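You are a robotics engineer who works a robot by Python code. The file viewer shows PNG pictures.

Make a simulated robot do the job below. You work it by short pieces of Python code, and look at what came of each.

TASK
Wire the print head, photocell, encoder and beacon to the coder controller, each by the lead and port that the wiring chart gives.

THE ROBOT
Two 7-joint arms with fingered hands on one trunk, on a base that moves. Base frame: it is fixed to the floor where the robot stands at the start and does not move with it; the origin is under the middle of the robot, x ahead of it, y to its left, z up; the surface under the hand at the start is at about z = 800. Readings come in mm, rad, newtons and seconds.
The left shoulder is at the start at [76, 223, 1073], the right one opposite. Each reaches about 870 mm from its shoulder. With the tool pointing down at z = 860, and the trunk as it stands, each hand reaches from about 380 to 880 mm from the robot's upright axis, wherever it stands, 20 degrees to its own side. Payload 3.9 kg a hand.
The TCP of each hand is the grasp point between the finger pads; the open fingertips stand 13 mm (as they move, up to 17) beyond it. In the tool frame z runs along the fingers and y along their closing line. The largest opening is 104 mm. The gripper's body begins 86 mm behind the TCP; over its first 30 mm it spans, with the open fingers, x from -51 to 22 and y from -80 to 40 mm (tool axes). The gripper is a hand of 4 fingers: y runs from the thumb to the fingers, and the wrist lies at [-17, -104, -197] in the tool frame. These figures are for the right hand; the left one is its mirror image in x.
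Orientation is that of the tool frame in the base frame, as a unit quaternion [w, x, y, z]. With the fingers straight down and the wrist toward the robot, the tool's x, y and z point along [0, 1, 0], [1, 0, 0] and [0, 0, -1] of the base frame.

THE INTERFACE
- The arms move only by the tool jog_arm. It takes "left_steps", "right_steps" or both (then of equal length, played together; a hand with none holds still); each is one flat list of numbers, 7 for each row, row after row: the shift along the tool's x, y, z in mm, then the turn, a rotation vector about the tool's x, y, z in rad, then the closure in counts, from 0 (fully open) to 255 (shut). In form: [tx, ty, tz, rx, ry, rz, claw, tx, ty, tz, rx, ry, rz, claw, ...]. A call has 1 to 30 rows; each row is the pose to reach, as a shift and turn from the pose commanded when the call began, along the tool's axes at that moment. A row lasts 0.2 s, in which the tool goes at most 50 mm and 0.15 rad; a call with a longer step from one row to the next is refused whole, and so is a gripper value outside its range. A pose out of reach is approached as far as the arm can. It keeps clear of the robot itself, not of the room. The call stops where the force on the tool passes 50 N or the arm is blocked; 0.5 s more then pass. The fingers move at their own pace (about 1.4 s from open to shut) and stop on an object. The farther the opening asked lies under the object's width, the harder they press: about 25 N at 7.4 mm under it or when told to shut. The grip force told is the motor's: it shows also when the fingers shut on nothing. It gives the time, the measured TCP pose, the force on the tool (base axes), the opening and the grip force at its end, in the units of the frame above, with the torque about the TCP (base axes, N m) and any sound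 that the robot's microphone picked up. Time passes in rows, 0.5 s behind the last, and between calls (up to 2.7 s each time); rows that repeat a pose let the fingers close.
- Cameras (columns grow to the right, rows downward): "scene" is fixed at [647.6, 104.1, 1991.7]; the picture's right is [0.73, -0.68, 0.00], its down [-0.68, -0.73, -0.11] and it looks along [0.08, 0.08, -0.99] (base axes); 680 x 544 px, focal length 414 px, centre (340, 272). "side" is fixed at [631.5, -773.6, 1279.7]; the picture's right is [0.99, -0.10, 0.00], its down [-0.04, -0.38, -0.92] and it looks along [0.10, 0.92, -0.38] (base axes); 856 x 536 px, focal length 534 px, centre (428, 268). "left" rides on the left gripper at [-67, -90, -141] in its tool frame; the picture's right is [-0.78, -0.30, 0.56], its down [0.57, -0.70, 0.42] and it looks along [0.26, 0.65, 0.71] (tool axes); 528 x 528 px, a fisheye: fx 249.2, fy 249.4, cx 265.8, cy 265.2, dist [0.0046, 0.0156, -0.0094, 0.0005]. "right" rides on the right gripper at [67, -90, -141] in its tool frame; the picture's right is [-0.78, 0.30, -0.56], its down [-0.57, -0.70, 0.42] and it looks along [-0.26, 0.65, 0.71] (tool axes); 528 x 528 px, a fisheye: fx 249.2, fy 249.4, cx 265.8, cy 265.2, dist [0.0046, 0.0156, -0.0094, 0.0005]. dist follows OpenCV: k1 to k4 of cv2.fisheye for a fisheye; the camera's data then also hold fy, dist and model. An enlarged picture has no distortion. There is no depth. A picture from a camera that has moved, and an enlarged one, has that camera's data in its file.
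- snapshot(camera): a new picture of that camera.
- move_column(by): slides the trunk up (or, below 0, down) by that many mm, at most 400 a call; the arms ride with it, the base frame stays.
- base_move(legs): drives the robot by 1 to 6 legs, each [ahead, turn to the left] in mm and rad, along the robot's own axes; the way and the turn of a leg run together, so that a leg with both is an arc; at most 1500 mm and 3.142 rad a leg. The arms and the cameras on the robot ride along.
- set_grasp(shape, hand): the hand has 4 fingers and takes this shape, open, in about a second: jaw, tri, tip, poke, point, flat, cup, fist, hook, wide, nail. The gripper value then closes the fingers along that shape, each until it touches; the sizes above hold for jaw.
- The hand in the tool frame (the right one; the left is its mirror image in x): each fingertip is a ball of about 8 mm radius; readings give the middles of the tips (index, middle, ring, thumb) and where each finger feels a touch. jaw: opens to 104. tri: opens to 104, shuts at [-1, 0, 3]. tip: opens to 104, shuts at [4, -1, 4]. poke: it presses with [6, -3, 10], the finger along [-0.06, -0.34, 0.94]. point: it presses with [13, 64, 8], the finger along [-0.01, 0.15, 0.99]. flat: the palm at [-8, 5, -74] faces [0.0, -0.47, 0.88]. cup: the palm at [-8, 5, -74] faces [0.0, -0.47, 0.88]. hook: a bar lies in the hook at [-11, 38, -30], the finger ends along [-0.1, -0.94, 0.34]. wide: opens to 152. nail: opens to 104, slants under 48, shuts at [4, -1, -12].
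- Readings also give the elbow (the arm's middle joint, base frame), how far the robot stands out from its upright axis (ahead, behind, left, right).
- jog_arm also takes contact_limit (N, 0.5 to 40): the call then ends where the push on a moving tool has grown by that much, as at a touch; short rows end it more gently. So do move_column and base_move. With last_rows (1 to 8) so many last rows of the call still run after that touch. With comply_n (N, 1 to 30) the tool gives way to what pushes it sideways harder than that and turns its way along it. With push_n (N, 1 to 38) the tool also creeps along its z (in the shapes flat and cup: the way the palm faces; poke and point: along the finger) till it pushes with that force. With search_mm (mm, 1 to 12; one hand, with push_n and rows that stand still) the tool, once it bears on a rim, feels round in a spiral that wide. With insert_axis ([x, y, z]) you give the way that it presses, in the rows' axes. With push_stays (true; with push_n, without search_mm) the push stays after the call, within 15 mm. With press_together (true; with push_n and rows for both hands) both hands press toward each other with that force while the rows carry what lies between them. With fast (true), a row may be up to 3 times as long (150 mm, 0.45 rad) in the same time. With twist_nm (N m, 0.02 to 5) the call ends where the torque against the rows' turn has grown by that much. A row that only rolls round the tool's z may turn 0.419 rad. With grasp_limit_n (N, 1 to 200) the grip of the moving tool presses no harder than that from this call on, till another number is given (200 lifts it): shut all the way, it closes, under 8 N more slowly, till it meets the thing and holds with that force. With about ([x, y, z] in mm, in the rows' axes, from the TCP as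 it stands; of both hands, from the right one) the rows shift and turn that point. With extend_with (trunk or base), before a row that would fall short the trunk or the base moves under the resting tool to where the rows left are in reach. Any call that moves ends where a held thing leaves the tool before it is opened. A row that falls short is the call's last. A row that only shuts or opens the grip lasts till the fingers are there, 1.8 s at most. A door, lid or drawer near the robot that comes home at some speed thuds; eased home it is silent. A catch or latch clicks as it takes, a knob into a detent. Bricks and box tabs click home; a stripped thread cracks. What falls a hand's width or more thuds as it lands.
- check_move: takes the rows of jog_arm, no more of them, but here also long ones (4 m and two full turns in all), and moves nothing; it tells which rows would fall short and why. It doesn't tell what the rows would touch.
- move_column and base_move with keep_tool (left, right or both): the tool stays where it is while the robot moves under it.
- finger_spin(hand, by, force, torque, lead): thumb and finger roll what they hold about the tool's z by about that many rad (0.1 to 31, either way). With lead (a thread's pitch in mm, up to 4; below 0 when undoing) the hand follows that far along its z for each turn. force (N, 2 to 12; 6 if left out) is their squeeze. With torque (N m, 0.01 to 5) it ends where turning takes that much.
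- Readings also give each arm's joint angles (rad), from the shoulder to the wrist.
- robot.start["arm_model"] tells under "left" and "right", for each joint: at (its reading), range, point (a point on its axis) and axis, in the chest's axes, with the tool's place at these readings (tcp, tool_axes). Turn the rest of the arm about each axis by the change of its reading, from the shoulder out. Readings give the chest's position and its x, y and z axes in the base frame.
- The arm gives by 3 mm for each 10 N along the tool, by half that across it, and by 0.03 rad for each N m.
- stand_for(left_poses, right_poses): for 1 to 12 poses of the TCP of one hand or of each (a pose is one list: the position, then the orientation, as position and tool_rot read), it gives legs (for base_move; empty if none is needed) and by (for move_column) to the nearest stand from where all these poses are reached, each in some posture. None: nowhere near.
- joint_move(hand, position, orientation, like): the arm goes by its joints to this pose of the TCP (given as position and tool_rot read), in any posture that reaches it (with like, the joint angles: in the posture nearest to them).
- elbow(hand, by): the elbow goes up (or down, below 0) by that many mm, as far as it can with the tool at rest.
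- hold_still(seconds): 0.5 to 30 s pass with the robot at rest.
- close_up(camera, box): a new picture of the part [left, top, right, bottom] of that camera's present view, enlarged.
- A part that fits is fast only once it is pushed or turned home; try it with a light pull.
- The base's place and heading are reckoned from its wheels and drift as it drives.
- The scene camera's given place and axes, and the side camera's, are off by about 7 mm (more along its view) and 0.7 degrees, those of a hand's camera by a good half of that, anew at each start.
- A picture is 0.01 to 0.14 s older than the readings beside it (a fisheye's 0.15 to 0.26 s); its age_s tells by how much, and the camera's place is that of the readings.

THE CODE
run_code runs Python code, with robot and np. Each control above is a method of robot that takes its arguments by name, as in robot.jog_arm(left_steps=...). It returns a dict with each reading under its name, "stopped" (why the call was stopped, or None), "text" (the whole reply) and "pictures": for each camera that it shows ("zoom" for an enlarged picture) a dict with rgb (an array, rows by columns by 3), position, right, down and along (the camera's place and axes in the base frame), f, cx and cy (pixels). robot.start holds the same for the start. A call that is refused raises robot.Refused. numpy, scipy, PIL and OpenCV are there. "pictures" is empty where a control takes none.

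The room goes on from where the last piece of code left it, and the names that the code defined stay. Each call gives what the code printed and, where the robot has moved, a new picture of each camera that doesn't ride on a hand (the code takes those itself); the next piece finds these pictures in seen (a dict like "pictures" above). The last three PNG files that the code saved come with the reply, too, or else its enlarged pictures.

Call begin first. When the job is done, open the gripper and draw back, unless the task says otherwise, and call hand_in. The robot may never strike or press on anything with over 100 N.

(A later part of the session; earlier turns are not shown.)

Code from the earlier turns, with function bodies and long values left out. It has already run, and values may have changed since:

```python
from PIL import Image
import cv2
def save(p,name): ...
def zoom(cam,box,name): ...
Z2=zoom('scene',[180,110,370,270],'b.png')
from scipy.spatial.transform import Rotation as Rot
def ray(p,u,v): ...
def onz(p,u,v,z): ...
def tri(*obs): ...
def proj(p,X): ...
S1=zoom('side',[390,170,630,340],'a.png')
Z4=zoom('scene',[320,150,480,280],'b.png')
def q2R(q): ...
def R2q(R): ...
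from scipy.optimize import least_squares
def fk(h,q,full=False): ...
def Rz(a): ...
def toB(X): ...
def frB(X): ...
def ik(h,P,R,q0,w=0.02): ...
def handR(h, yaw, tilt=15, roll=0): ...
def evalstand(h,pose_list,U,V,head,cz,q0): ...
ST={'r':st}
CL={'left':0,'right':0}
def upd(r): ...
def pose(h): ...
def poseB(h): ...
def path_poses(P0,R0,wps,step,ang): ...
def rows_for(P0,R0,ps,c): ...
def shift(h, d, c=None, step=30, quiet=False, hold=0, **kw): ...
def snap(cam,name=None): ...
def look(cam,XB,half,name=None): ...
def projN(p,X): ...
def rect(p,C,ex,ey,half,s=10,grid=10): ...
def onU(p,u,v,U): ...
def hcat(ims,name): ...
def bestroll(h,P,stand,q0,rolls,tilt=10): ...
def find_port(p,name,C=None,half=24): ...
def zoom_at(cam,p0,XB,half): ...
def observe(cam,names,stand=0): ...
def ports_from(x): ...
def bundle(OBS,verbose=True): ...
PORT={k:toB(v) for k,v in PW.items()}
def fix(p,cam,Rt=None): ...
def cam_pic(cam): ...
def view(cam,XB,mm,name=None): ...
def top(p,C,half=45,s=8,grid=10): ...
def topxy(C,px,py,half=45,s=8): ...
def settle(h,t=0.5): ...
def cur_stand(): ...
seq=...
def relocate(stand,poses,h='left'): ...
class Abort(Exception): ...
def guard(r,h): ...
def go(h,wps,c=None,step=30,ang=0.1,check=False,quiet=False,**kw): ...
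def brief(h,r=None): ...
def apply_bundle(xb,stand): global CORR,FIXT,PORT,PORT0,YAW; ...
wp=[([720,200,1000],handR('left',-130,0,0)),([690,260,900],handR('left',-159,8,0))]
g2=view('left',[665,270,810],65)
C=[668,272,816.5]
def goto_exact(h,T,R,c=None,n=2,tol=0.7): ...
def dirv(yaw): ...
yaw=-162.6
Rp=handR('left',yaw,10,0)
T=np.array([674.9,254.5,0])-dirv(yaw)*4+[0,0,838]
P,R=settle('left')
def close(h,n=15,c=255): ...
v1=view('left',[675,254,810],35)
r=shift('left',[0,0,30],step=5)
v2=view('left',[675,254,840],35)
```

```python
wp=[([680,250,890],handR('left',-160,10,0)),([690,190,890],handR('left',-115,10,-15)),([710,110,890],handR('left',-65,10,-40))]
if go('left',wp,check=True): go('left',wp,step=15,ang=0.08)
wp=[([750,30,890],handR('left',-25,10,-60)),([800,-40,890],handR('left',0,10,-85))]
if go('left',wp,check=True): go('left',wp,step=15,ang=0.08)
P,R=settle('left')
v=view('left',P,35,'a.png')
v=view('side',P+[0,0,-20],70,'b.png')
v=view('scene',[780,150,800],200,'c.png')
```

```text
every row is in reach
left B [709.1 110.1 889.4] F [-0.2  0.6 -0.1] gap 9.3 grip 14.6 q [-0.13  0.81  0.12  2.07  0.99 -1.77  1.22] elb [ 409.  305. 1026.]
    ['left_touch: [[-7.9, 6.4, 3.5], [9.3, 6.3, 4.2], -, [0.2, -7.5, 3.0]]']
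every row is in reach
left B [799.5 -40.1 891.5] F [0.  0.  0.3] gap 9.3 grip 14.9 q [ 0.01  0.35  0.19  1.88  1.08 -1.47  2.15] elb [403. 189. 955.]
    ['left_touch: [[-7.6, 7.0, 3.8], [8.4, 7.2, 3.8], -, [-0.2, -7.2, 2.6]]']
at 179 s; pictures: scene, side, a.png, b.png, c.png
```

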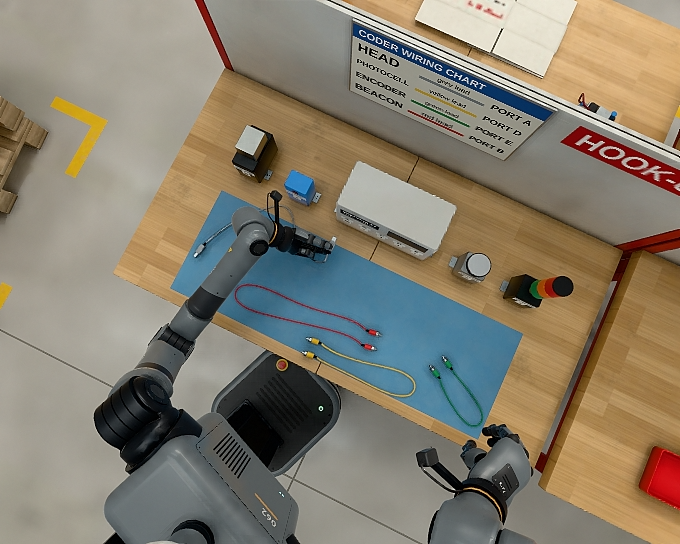

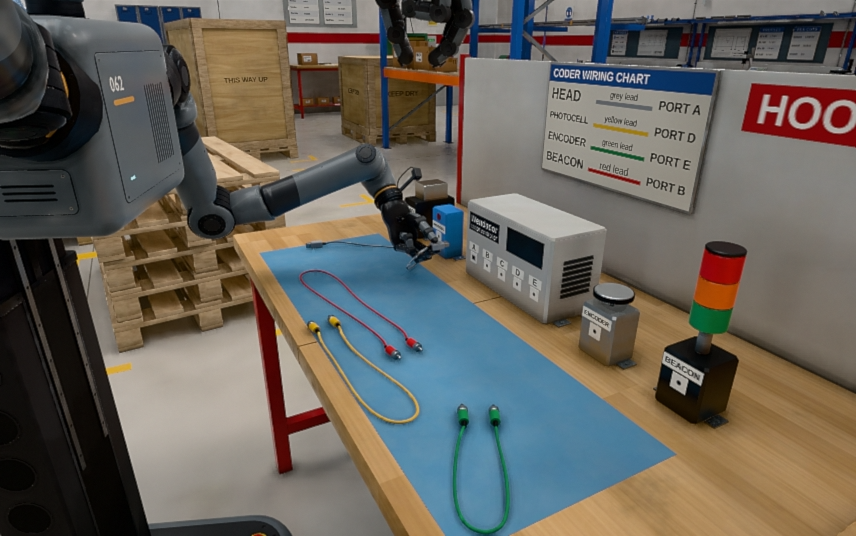

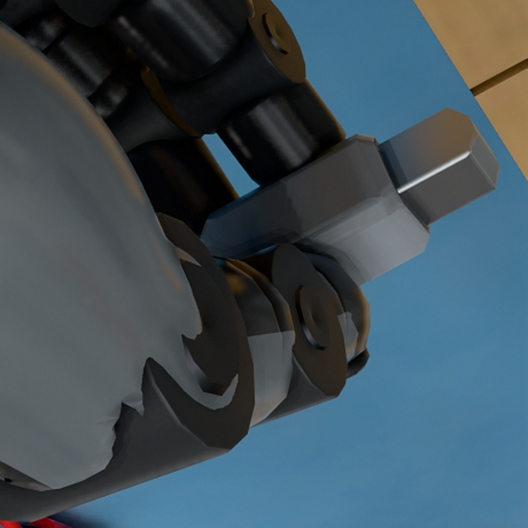

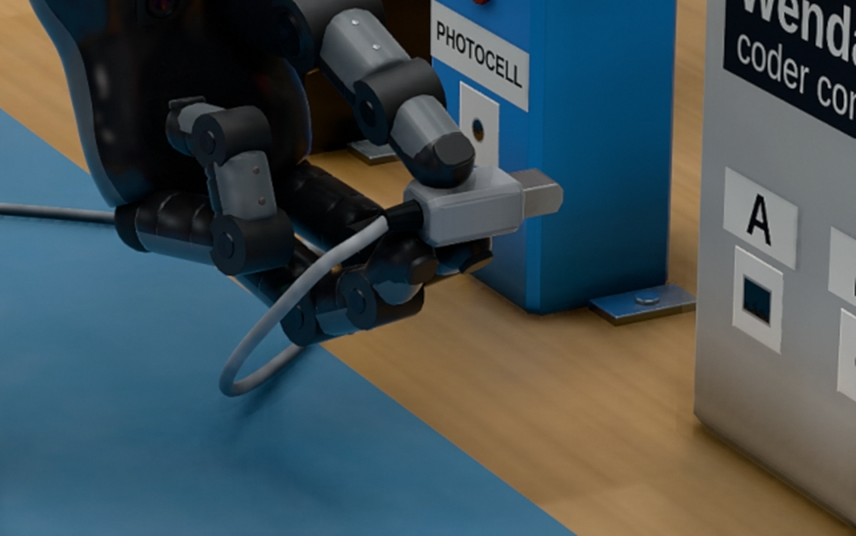

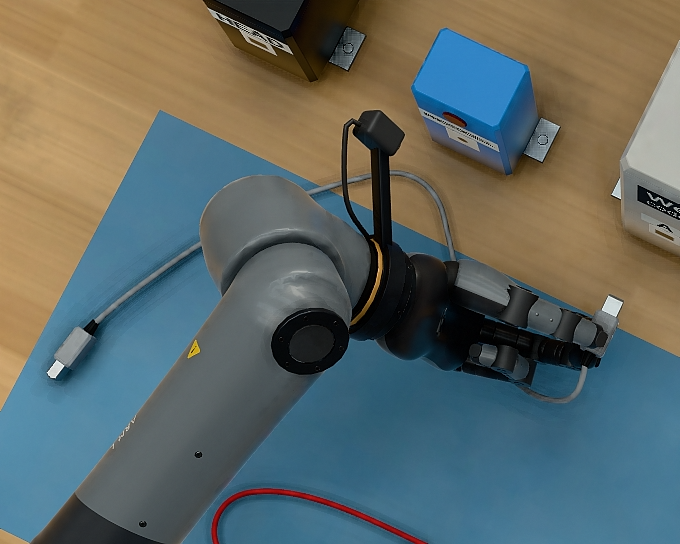

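```python
N0=P+np.array([22,0,0])
va=view('left',N0,20,'a.png'); vb=view('side',N0,24,'b.png'); vc=view('scene',N0,28,'c.png')
print(va['f'],vb['f'],vc['f'])
```

```text
1969.7 8552.5 6619.2
at 179 s; pictures: a.png, b.png, c.png
```

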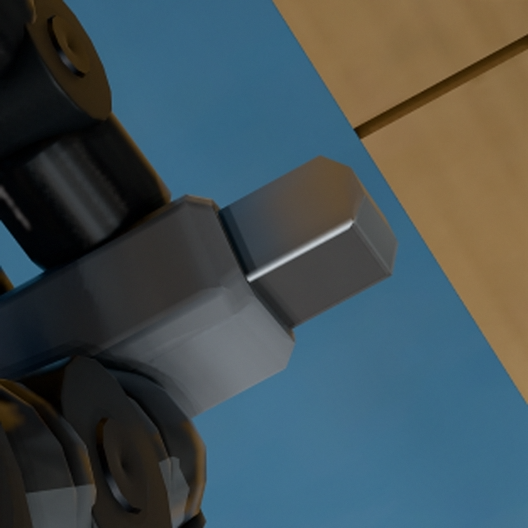

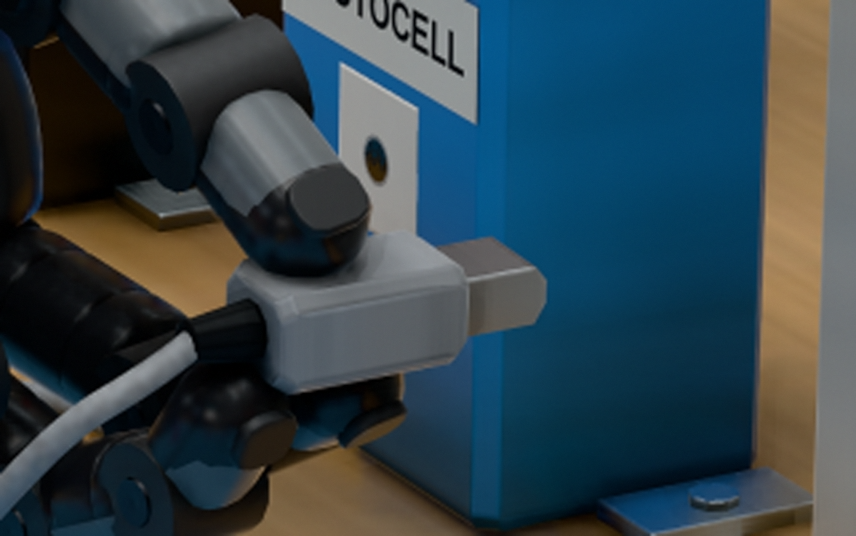

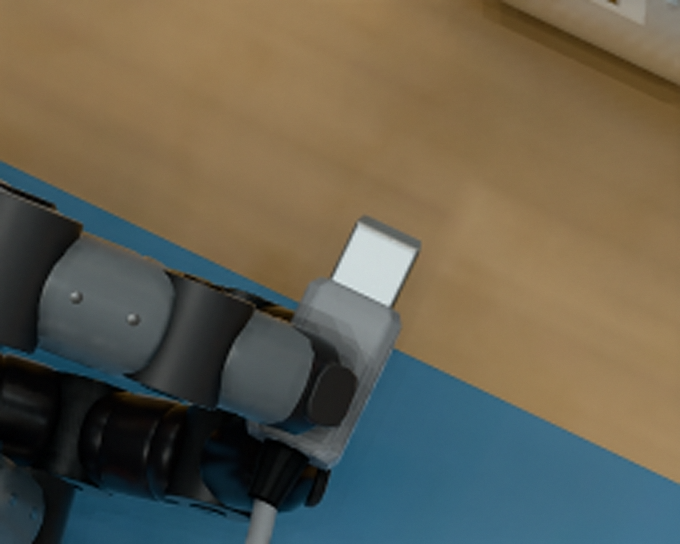

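```python
def plugR(yaw,pitch,roll): return Rz(yaw)@Rot.from_rotvec([0,-np.radians(pitch),0]).as_matrix()@Rot.from_rotvec([np.radians(roll),0,0]).as_matrix()
def usb_pt(code,dm):
    W,T_,Ls,Lt,W2,T2=dm; k,sw,st_=code; sw=1 if sw=='l' else -1; st_=1 if st_=='t' else -1
    return np.array({'b':[0,sw*W,st_*T_],'s':[Ls,sw*W,st_*T_],'n':[Lt,sw*W2,st_*T2]}[k])
pts=[(va,{'blb':(220,210),'blt':(248,280),'brt':(292,328),'slb':(320,155),'slt':(353,222),'srt':(389,275),'nlb':(350,167),'nrt':(397,246)}),
     (vb,{'slt':(492,237),'srt':(531,269),'srb':(532,324),'nrt':(546,279),'nrb':(546,308)}),
     (vc,{'blt':(332,277),'brt':(390,307),'slt':(358,222),'srt':(417,249),'nlt':(364,215),'nrt':(421,243)})]
def res(x):
    Rr=plugR(*x[3:6]); out=[]
    for i,(p,d) in enumerate(pts):
        off=x[12+2*i:14+2*i]; sc_=p['f']/np.linalg.norm(frB(x[:3])-p['position'])
        for c,uv in d.items(): out+=list(((proj(p,frB(x[:3]+Rr@usb_pt(c,x[6:12])))-uv)/sc_+off)/0.2)
        out+=list(off/0.6)
    return out
s=least_squares(res,np.r_[N0,0,0,0,6,4,10,12,5.5,2,np.zeros(6)]); print(s.x,s.cost)
xf=s.x
def draw_usb(p,O,Rr,dm=(6,4,10,12,5.5,2),body=(8.5,7,28),off=(0,0)):
    im=p['rgb'].copy(); pj=lambda X: tuple(int(round(t*16)) for t in proj(p,frB(O+Rr@np.array(X,float)))+off)
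    def box(a0,a1,w,t,col):
        cs=[(w,t),(-w,t),(-w,-t),(w,-t)]
        for i in range(4):
            j=(i+1)%4
            for A,B in [((a0,*cs[i]),(a0,*cs[j])),((a1,*cs[i]),(a1,*cs[j])),((a0,*cs[i]),(a1,*cs[i]))]: cv2.line(im,pj(A),pj(B),col,1,cv2.LINE_AA,4)
    box(0,dm[2],dm[0],dm[1],(255,0,0)); box(-body[2],0,body[0],body[1],(255,255,0))
    return im
for (p,_),nm,i in zip(pts,'abc',range(3)):
    sc_=p['f']/np.linalg.norm(frB(xf[:3])-p['position'])
    Image.fromarray(draw_usb(p,xf[:3],plugR(*xf[3:6]),xf[6:12],off=xf[12+2*i:14+2*i]*sc_)).save(nm+'.png')
print(R.T@(xf[:3]-P), R.T@plugR(*xf[3:6]))
```

```text
[820.61 -44.79 889.29   0.25   0.26   2.66   5.47   4.06  10.6   12.55   5.3    1.86  -0.39   0.12   0.4    0.01   0.03  -0.09] 10.915837264950568
[-20.02   1.69   8.72] [[-0.98 -0.18 -0.  ]
 [-0.    0.04 -1.  ]
 [ 0.18 -0.98 -0.04]]
at 179 s; pictures: a.png, b.png, c.png
```

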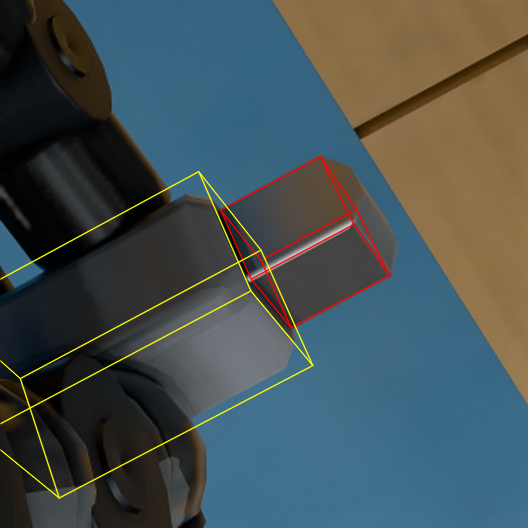

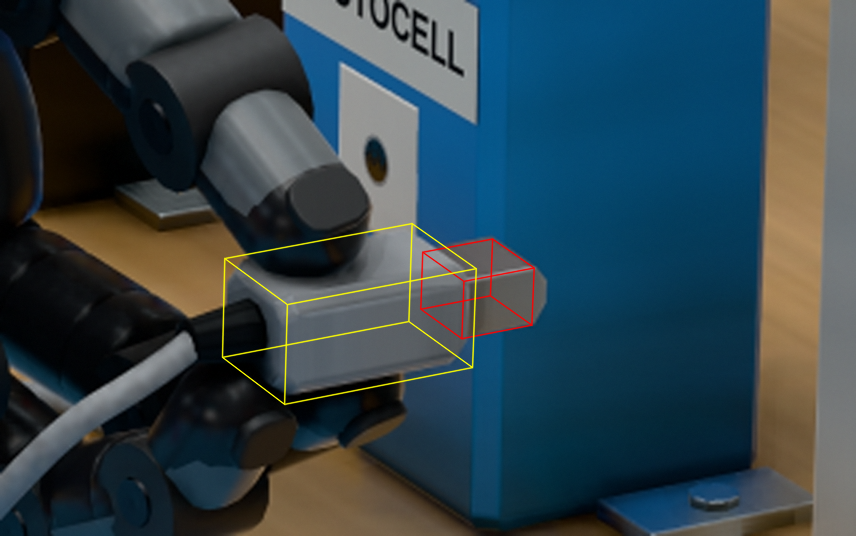

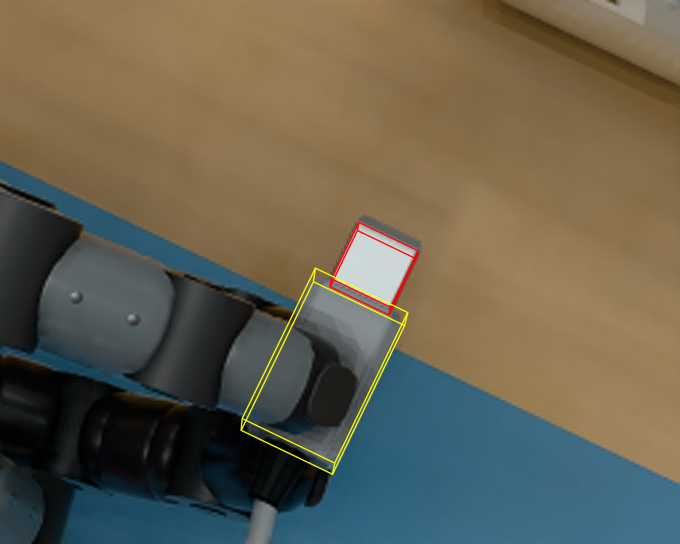

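```python
Og=R.T@(xf[:3]-P); Rgp=R.T@plugR(*xf[3:6])   # plug in the tool frame
def plug_now(h):
    P,R=poseB(h); Rr=R@Rgp; e=Rot.from_matrix(Rr).as_euler('ZYX',degrees=True)
    return P+R@Og,Rr,np.array([e[0],-e[1],e[2]])
r=shift('left',[35,-7,-25],step=5,contact_limit=3)
r=shift('left',[0,0,-21],step=1.5,contact_limit=2)
settle('left'); print(plug_now('left')[0],plug_now('left')[2])
v=view('side',poseB('left')[0]+[0,0,-15],60,'b.png')
v=view('left',poseB('left')[0]+[20,0,-15],70,'a.png')
```

```text
left B [835.1 -47.9 865.5] F [ 0.   0.  -0.1] gap 9.3 grip 15.0 q [ 0.11  0.36  0.17  1.68  1.08 -1.42  2.08] elb [435. 178. 960.]
    ['left_touch: [[-7.6, 7.1, 4.2], [9.2, 6.8, 4.5], -, [-0.4, -6.8, 2.9]]']
left B [835.4 -47.6 847.2] F [-0.5 -1.   1.1] gap 9.1 grip 15.2 q [ 0.11  0.35  0.16  1.63  1.07 -1.39  2.04] elb [435. 173. 961.]
    ["stopped in row 14 (left hand): the force on the tool changed by as much as was asked; the commanded pose now lies on the row's line, as far along as the tool got", 'left_touch: [[-8.3, 7.1, 4.0], [9.4, 5.3, 4.5], -, [0.4, -7.2, 2.4]]']
[856.64 -52.48 844.96] [0.17 0.19 2.83]
at 185 s; pictures: scene, side, b.png, a.png
```

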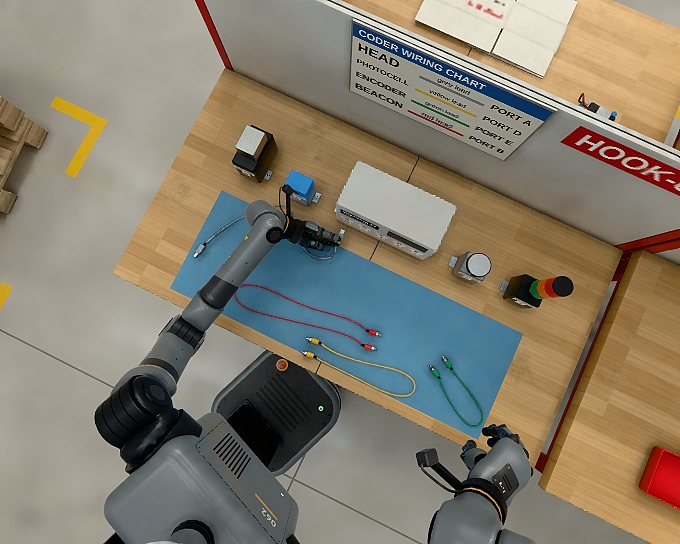

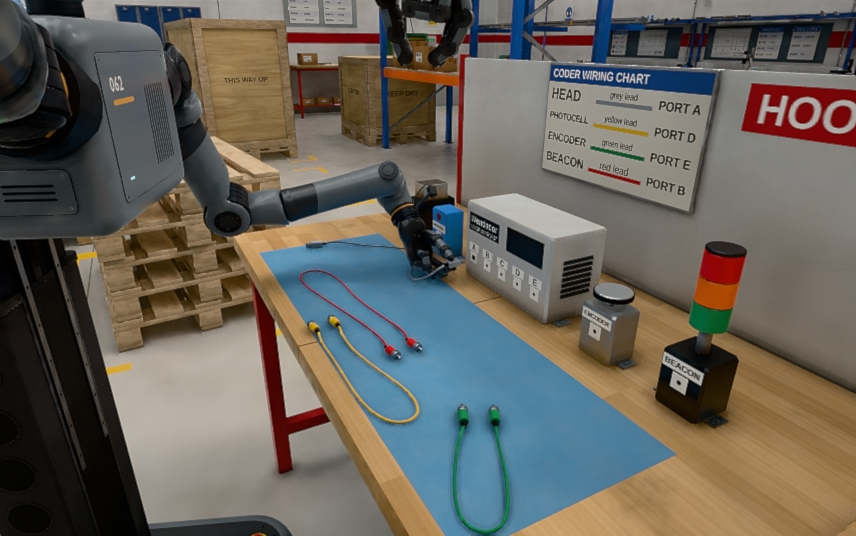

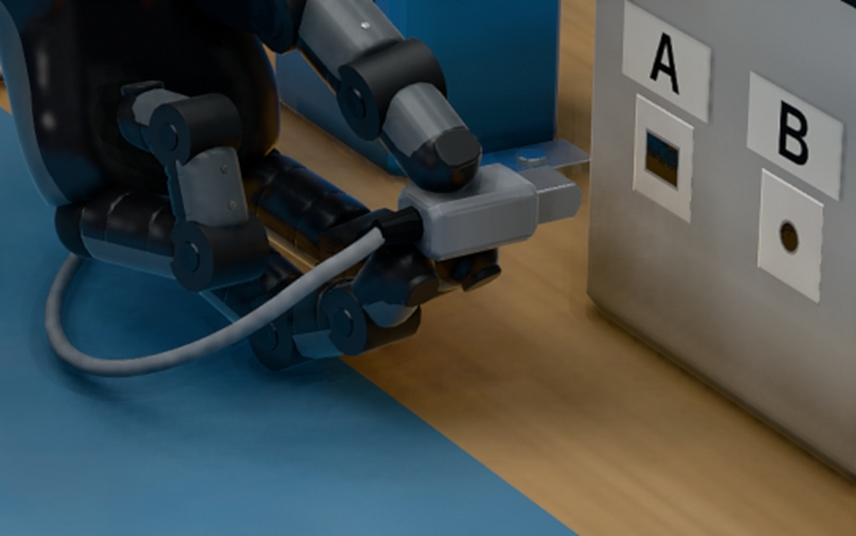

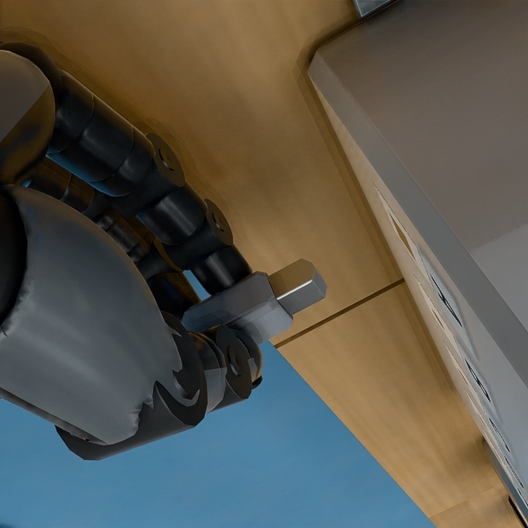

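```python
shift('left',[0,0,4.5],quiet=True)
fS1=fix(S1,'side'); fZ2=fix(Z2,'scene')
print('photocell top',toB(tri((fS1,226,137),(fZ2,443,287))[0]), 'ctrl top',toB(tri((fS1,563,216),(fix(Z4,'scene'),491,420))[0]))
print('head top',toB(tri((fS1,160,53),(fZ2,268,155))[0]),toB(tri((fS1,132,104),(fZ2,269,208))[0]))
def tool_for(O,Rr): 
    Rt=Rr@Rgp.T; return np.array(O)-Rt@Og,Rt
Tt,Rt=tool_for(PORT['A'],plugR(YAW,0,1.0))
print('camera at end',Tt+Rt@np.array([-67,-90,-141]))
Tt,Rt=tool_for(PORT['A']-[18,0,0],plugR(YAW,0,1.0))
goto_exact('left',Tt,Rt,tol=0.5,n=3)
O,Rr,e=plug_now('left'); print(O-PORT['A'],e)
def draw_port(im,p,C,hw=(6.5,4.5)):
    cs=[C+np.array([0,a*hw[0],b*hw[1]]) for a,b in[(1,1),(-1,1),(-1,-1),(1,-1)]]
    cv2.polylines(im,[np.array([np.round(proj(p,frB(c))*16) for c in cs],np.int32)],True,(0,255,0),1,cv2.LINE_AA,4); return im
DM=xf[6:12]
def show_usb(h,port,mm=24):
    O,Rr,e=plug_now(h); out=[]
    for cam,nm in((h,'a'),('side','b'),('scene','c')):
        p=view(cam,O+[8,0,0],mm); out.append(p)
        Image.fromarray(draw_port(draw_usb(p,O,Rr,DM,body=(8,6.5,27.5)),p,PORT[port])).save(nm+'.png')
    return out
vs=show_usb('left','A')
```

```text
photocell top [896.44  74.22 914.53] ctrl top [ 898.1  -291.72  968.64]
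head top [925.99 236.33 937.64] [897.28 229.64 900.1 ]
camera at end [914.87  98.54 949.27]
err [-0.4  0.1  0.4] [-0.1  0.1  0.2]
[-18.43   0.22   0.36] [ 0.27 -0.09  0.91]
at 190 s; pictures: scene, side, a.png, b.png, c.png
```

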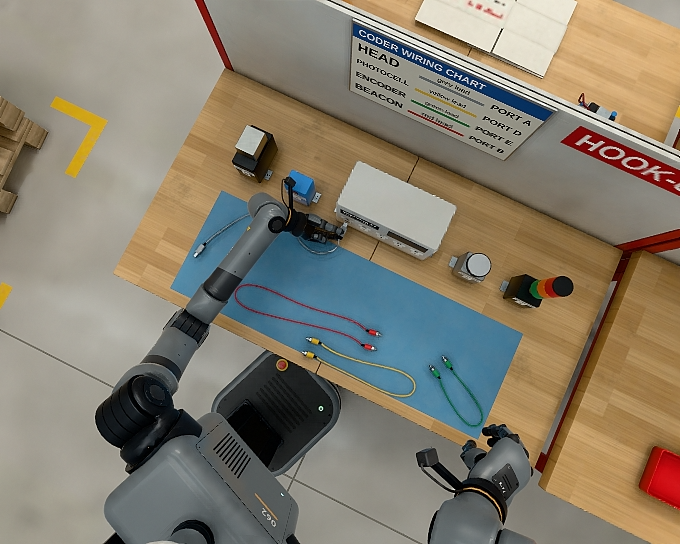

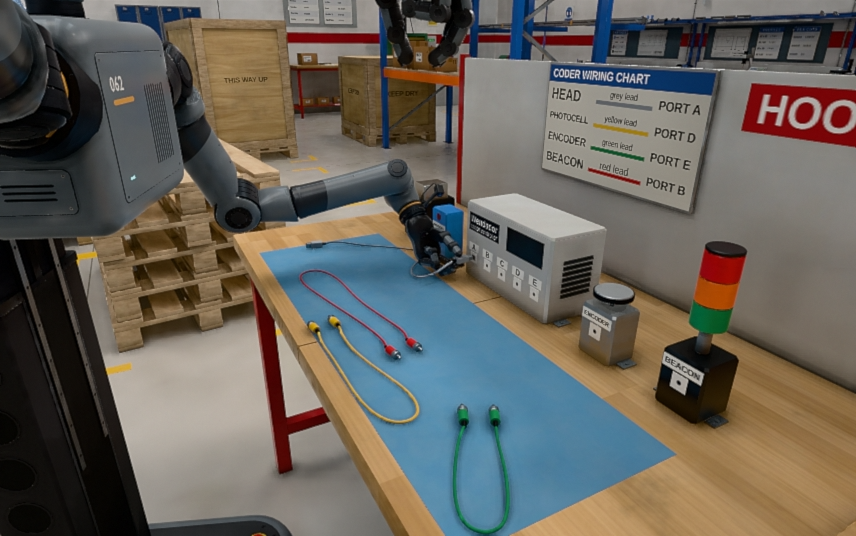

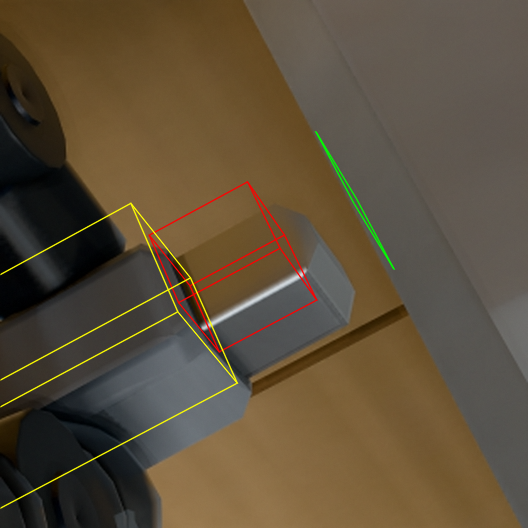

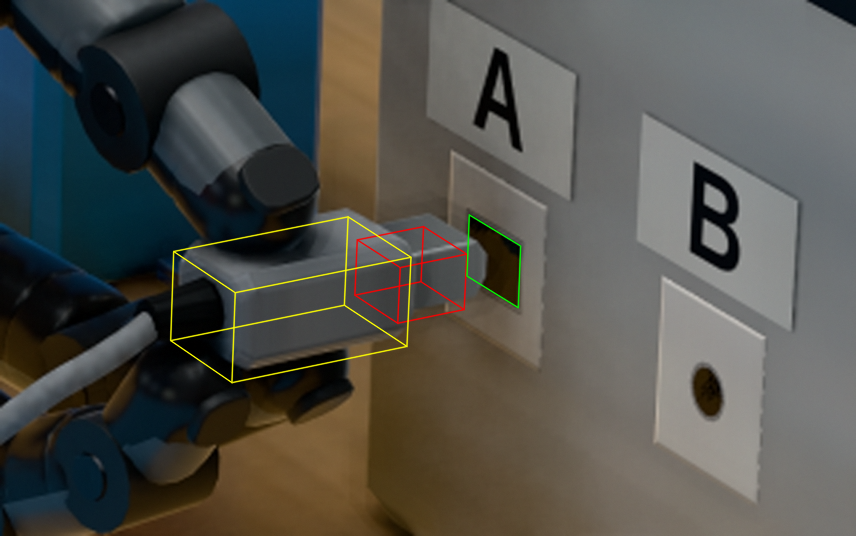

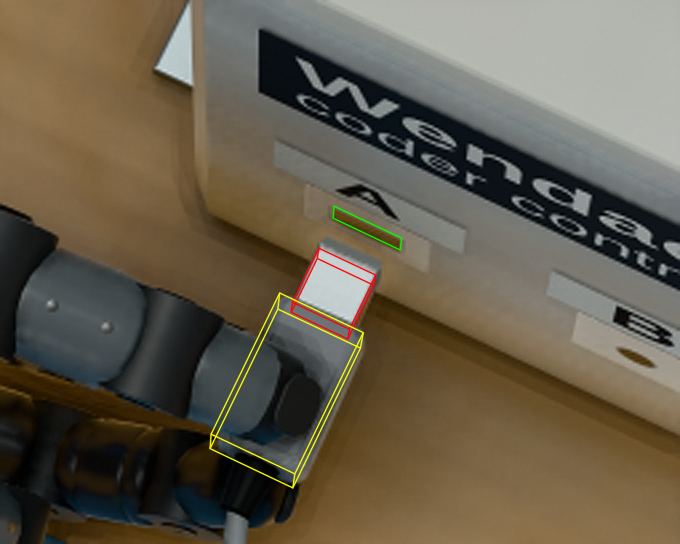

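```python
def fit_usb(h,pts):
    global Og,Rgp
    O,Rr,e=plug_now(h)
    def res(x):
        Rr=plugR(*x[3:6]); out=[]
        for i,(p,d) in enumerate(pts):
            off=x[6+2*i:8+2*i]; sc_=p['f']/np.linalg.norm(frB(x[:3])-p['position'])
            for c,uv in d.items(): out+=list(((proj(p,frB(x[:3]+Rr@usb_pt(c,DM)))-uv)/sc_+off)/0.25)
            out+=list(off/0.5)
        return out
    s=least_squares(res,np.r_[O,e,np.zeros(2*len(pts))]); x=s.x; print('fit',x,round(s.cost,1))
    P,R=poseB(h); Og=R.T@(x[:3]-P); Rgp=R.T@plugR(*x[3:6]); print('in tool',Og)
fit_usb('left',[(vs[0],dict(blb=(178,261),blt=(204,328),brt=(250,377),slb=(276,204),slt=(308,272),srt=(349,323),nlb=(304,215),nrt=(354,291))),
 (vs[1],dict(slt=(431,214),srt=(474,243),nrt=(486,252),nrb=(486,282))),
 (vs[2],dict(blt=(296,302),brt=(356,330),slt=(322,247),srt=(379,274),nlt=(326,240),nrt=(383,267)))])
Tt,Rt=tool_for(PORT['A']-[16,0,0],plugR(YAW,0,1.0))
goto_exact('left',Tt,Rt,tol=0.5,n=3)
O,Rr,e=plug_now('left'); print(O-PORT['A'],e)
vs=show_usb('left','A')
```

```text
fit [876.7  -52.88 851.82   1.5    0.     1.17   0.99   0.09  -0.06   0.4   -0.66   0.47] 11.1
in tool [-20.35  -0.79  10.06]
err [ 0.2 -1.4 -1. ] [-0.2 -0.2 -0.1]
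[-15.86  -1.43  -0.9 ] [-0.04  0.24  0.81]
at 194 s; pictures: scene, side, a.png, b.png, c.png
```

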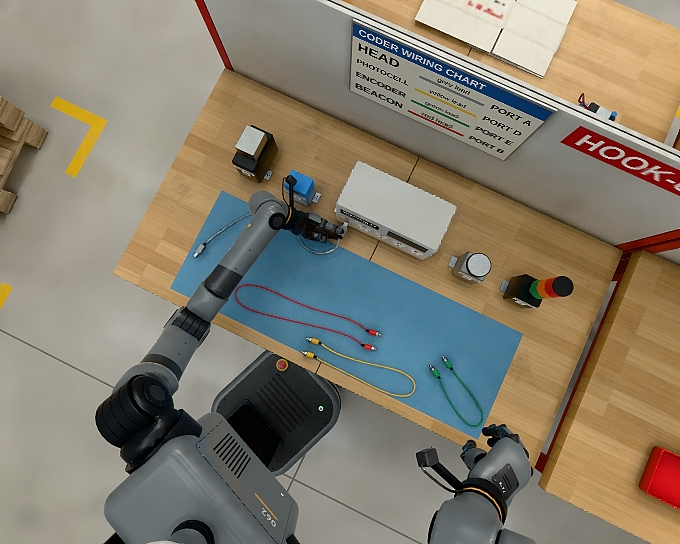

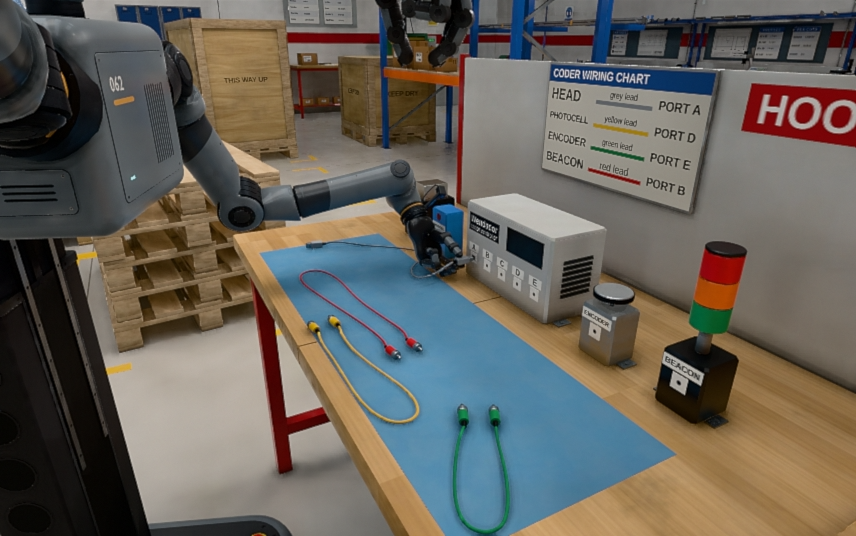

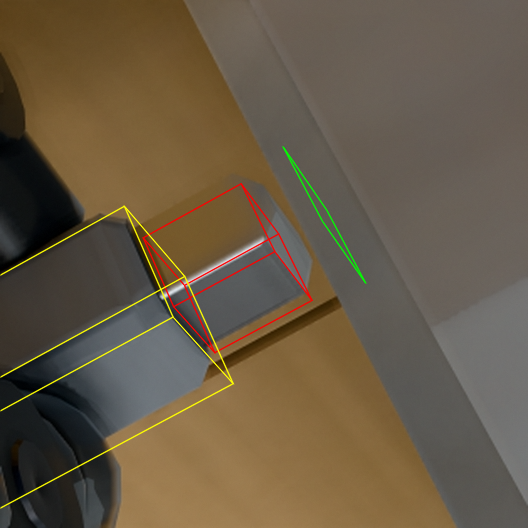

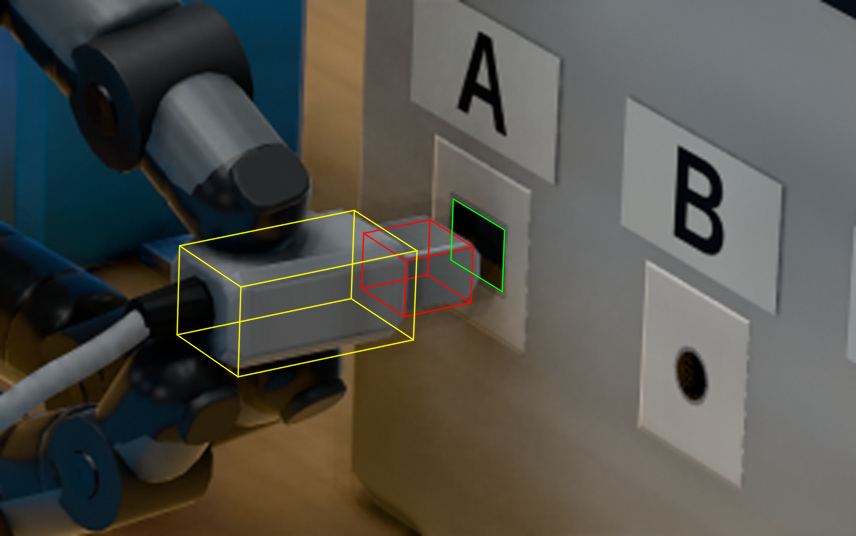

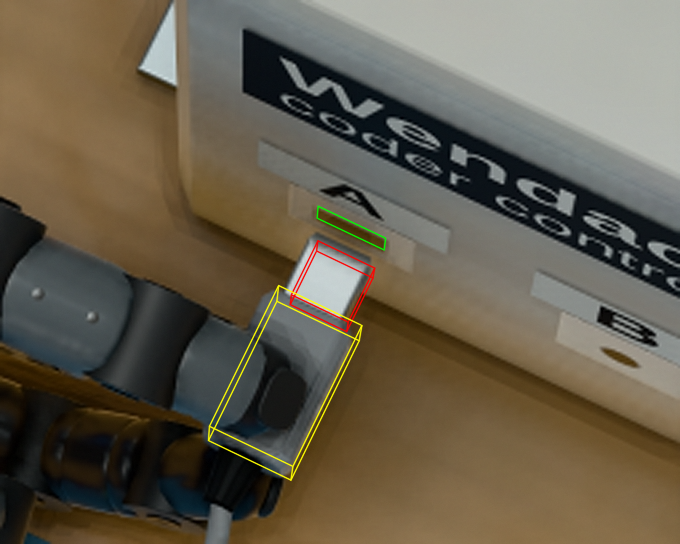

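```python
shift('left',[0,0.2,0.5],quiet=True)
r=shift('left',[9,0,0],step=0.75,contact_limit=5)
print(r['left_fingertips'])
O,Rr,e=plug_now('left'); print(O-PORT['A'],e)
vs=show_usb('left','A')
```

```text
left B [864.8 -45.3 849.8] F [-3.2 -0.1 -0.9] gap 9.6 grip 14.9 q [ 0.23  0.38  0.18  1.46  1.14 -1.4   1.96] elb [466. 172. 972.]
    ['left_touch: [[-8.2, 6.1, 4.0], [9.1, 6.1, 4.1], -, [0.1, -8.2, 2.8]]']
[[-8.1, 12.2, 4.4], [11.0, 11.0, 4.2], [30.4, -3.6, -64.0], [0.4, -13.9, 2.6]]
[-8.14 -0.47  1.17] [-0.12  0.16  0.82]
at 197 s; pictures: scene, side, a.png, b.png, c.png
```

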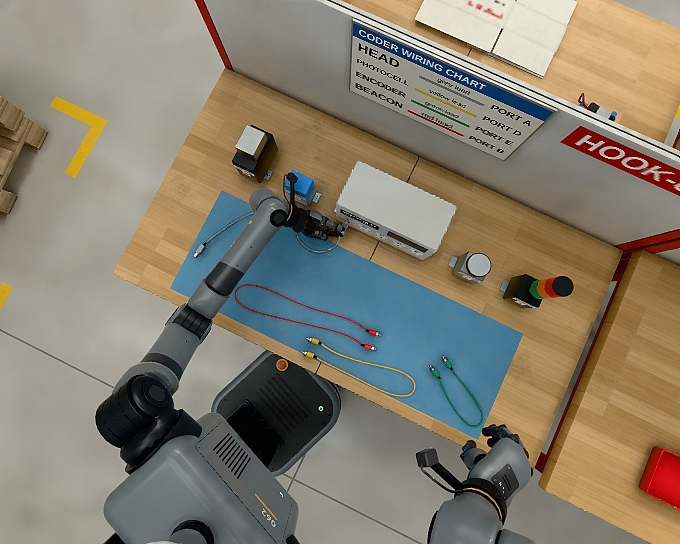

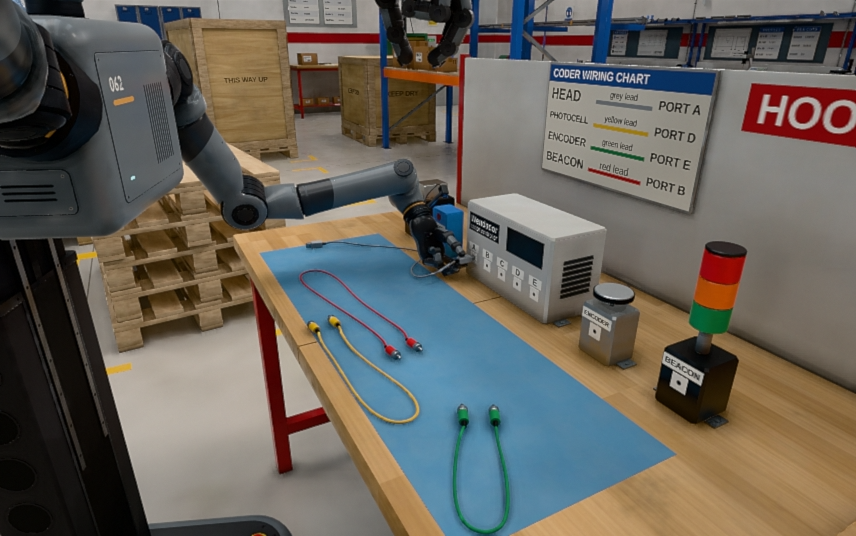

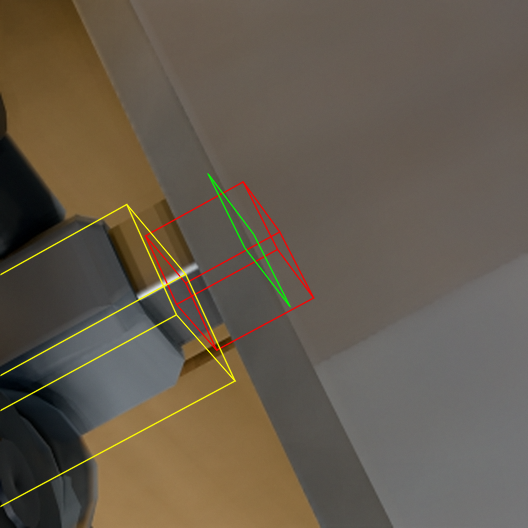

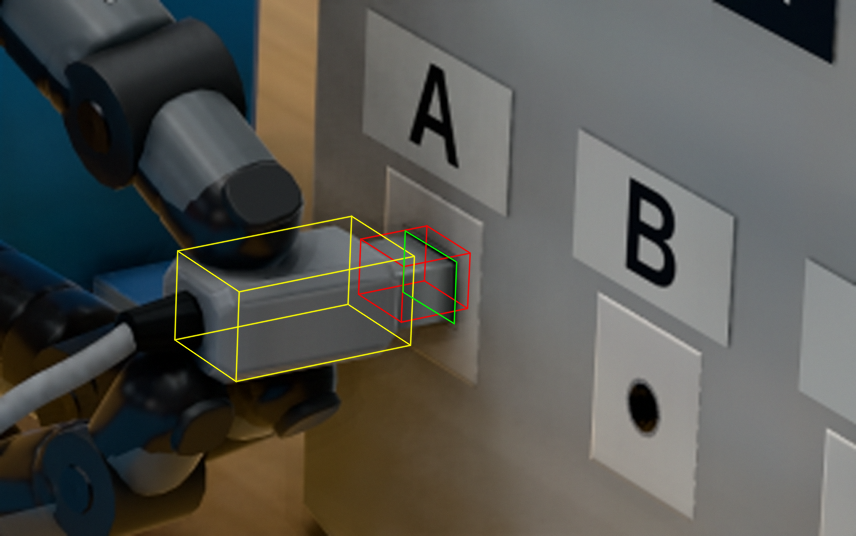

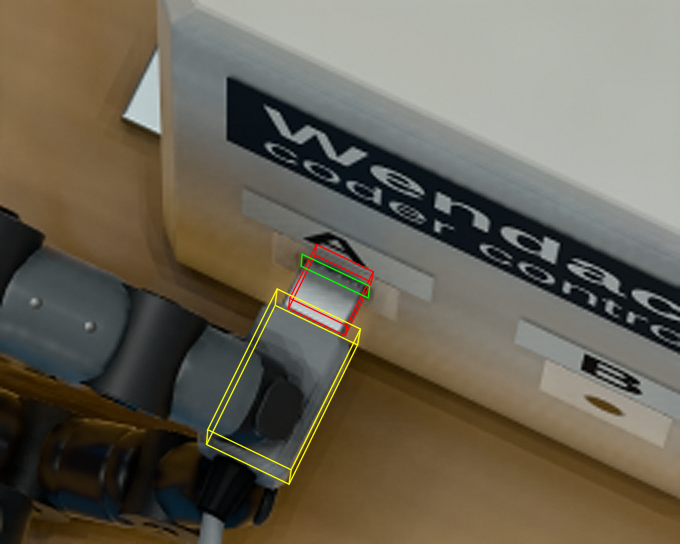

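```python
for i in range(4):
    r=shift('left',[2.5,0,0],step=0.7,contact_limit=8)
    if r['stopped'] or toB(r['left_contact_force'])[0]<-14: break
print(r['left_fingertips'])
O,Rr,e=plug_now('left'); print(O-PORT['A'],e)
vs=show_usb('left','A')
```

```text
left B [865.9 -44.8 849.2] F [-3.6  1.8 -0.5] gap 9.5 grip 15.2 q [ 0.24  0.38  0.18  1.45  1.15 -1.4   1.95] elb [470. 169. 974.]
    ['left_touch: [[-8.5, 4.8, 3.2], [9.1, 6.3, 3.7], -, [0.2, -7.7, 3.6]]']
left B [866.7 -45.2 850.2] F [-5.8  0.8  0.7] gap 9.3 grip 15.5 q [ 0.24  0.39  0.18  1.44  1.15 -1.4   1.95] elb [470. 169. 974.]
    ['left_touch: [[-8.1, 6.1, 4.1], [8.6, 6.1, 4.4], -, [-0.3, -8.2, 3.1]]']
left B [869.  -44.  848.8] F [-9.1  0.4 -0.2] gap 9.2 grip 15.1 q [ 0.25  0.39  0.18  1.42  1.15 -1.4   1.94] elb [474. 168. 974.]
    ['left_touch: [[-7.9, 5.6, 3.8], [10.3, 6.9, 4.5], -, [0.4, -9.0, 2.9]]']
left B [870.4 -45.1 849. ] F [-11.    1.7  -0.7] gap 9.2 grip 15.9 q [ 0.25  0.39  0.18  1.42  1.15 -1.4   1.94] elb [475. 168. 978.]
    ['left_touch: [[-7.6, 6.6, 4.0], [10.1, 5.4, 3.8], -, [-0.7, -7.9, 2.5]]']
[[-8.3, 11.8, 4.6], [11.0, 11.0, 4.2], [30.4, -3.6, -64.0], [0.4, -13.9, 2.6]]
[-2.47 -0.32  0.31] [-0.27 -0.02  0.68]
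at 201 s; pictures: scene, side, a.png, b.png, c.png
```

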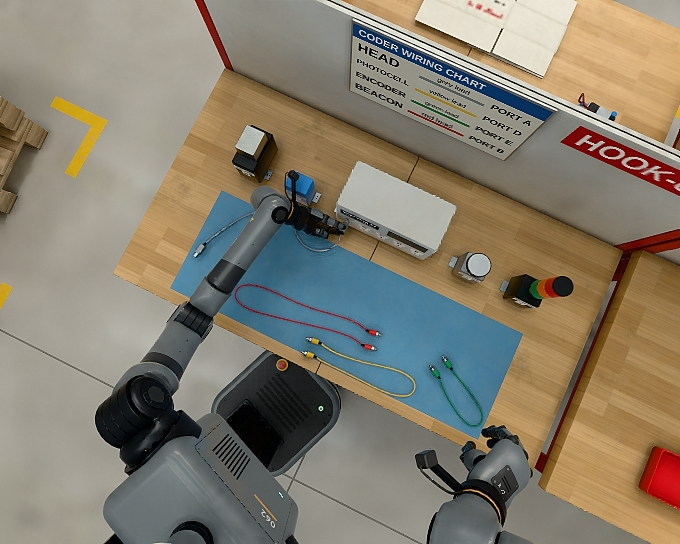

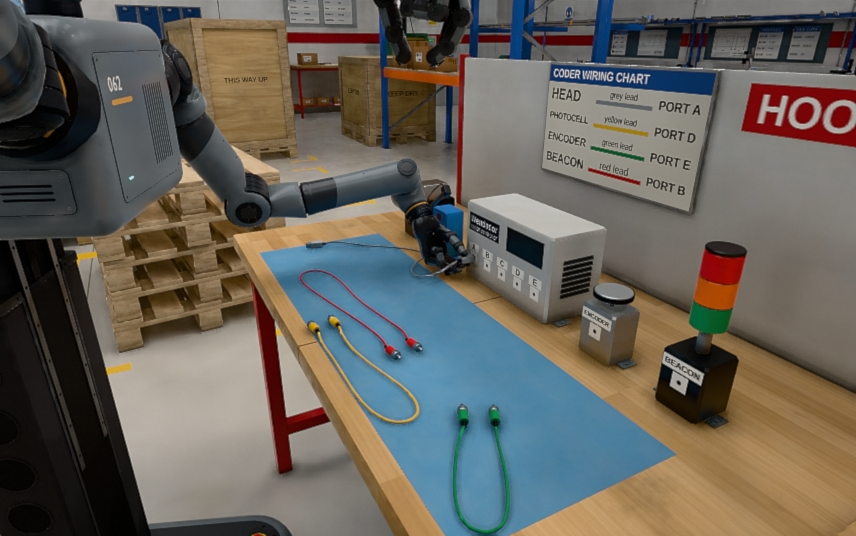

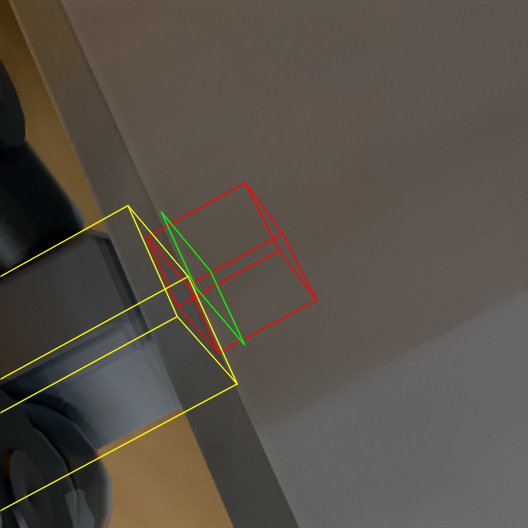

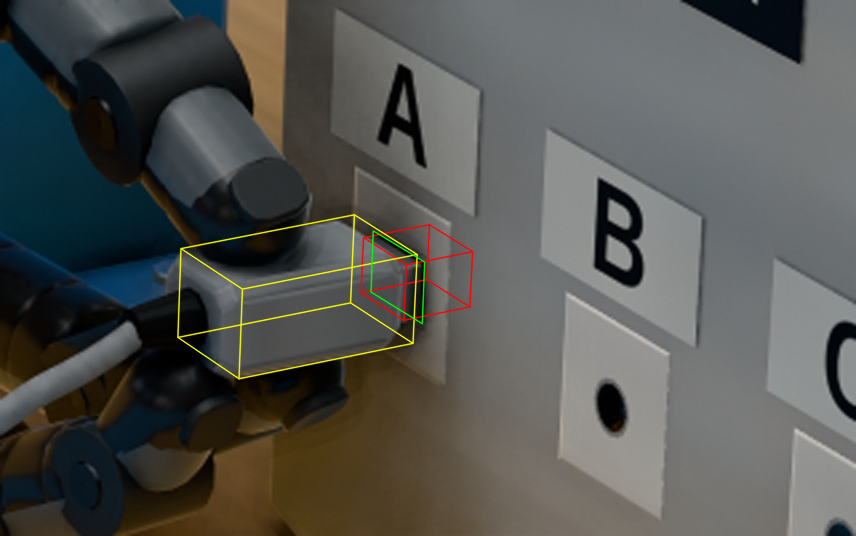

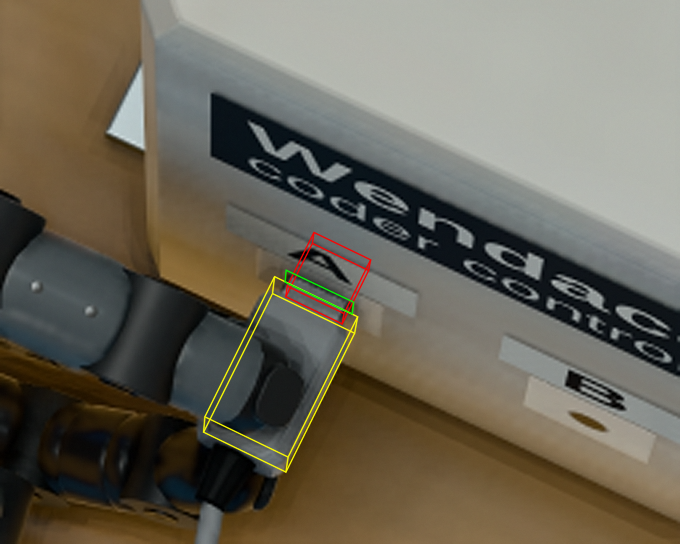

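```python
for i in range(4):
    r=shift('left',[1.5,0,0],step=0.5,contact_limit=8)
    if r['stopped'] or toB(r['left_contact_force'])[0]<-18 or 'click' in r['text']: break
print(r['left_fingertips'])
O,Rr,e=plug_now('left'); print(O-PORT['A'],e)
v=view('side',PORT['A']-[12,0,0],22,'b.png'); v=view('scene',PORT['A']-[12,0,0],28,'c.png')
```

```text
left B [873.4 -45.8 849. ] F [-9.1  1.   0.2] gap 9.3 grip 15.1 q [ 0.26  0.39  0.18  1.41  1.15 -1.4   1.94] elb [478. 165. 978.]
    ['heard: snap', 'left_touch: [[-8.1, 5.8, 4.3], [10.4, 6.1, 4.2], -, [-0.7, -8.6, 3.1]]']
left B [874.  -45.6 849.2] F [-10.    0.9   0. ] gap 9.0 grip 15.0 q [ 0.27  0.39  0.18  1.4   1.15 -1.4   1.94] elb [480. 168. 975.]
    ['left_touch: [[-7.6, 5.9, 4.0], [10.2, 6.5, 3.5], -, [-0.6, -7.8, 3.0]]']
left B [876.3 -45.8 849.3] F [-13.6  -0.4   0.4] gap 9.0 grip 15.7 q [ 0.27  0.39  0.18  1.39  1.15 -1.4   1.93] elb [479. 166. 980.]
    ['left_touch: [[-8.3, 5.4, 3.6], [9.4, 5.0, 4.3], -, [-0.1, -8.2, 2.9]]']
left B [876.4 -45.9 849.2] F [-14.4   0.5   1.3] gap 9.0 grip 15.7 q [ 0.27  0.39  0.18  1.39  1.15 -1.4   1.93] elb [479. 166. 980.]
    ['left_touch: [[-8.5, 5.4, 3.9], [9.6, 5.4, 3.8], -, [-0.7, -7.5, 2.5]]']
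[[-8.3, 11.8, 4.6], [11.0, 11.0, 4.2], [30.4, -3.6, -64.0], [0.4, -13.9, 2.6]]
[ 3.46 -1.12  0.54] [-0.35  0.06  0.67]
at 205 s; pictures: scene, side, b.png, c.png
```

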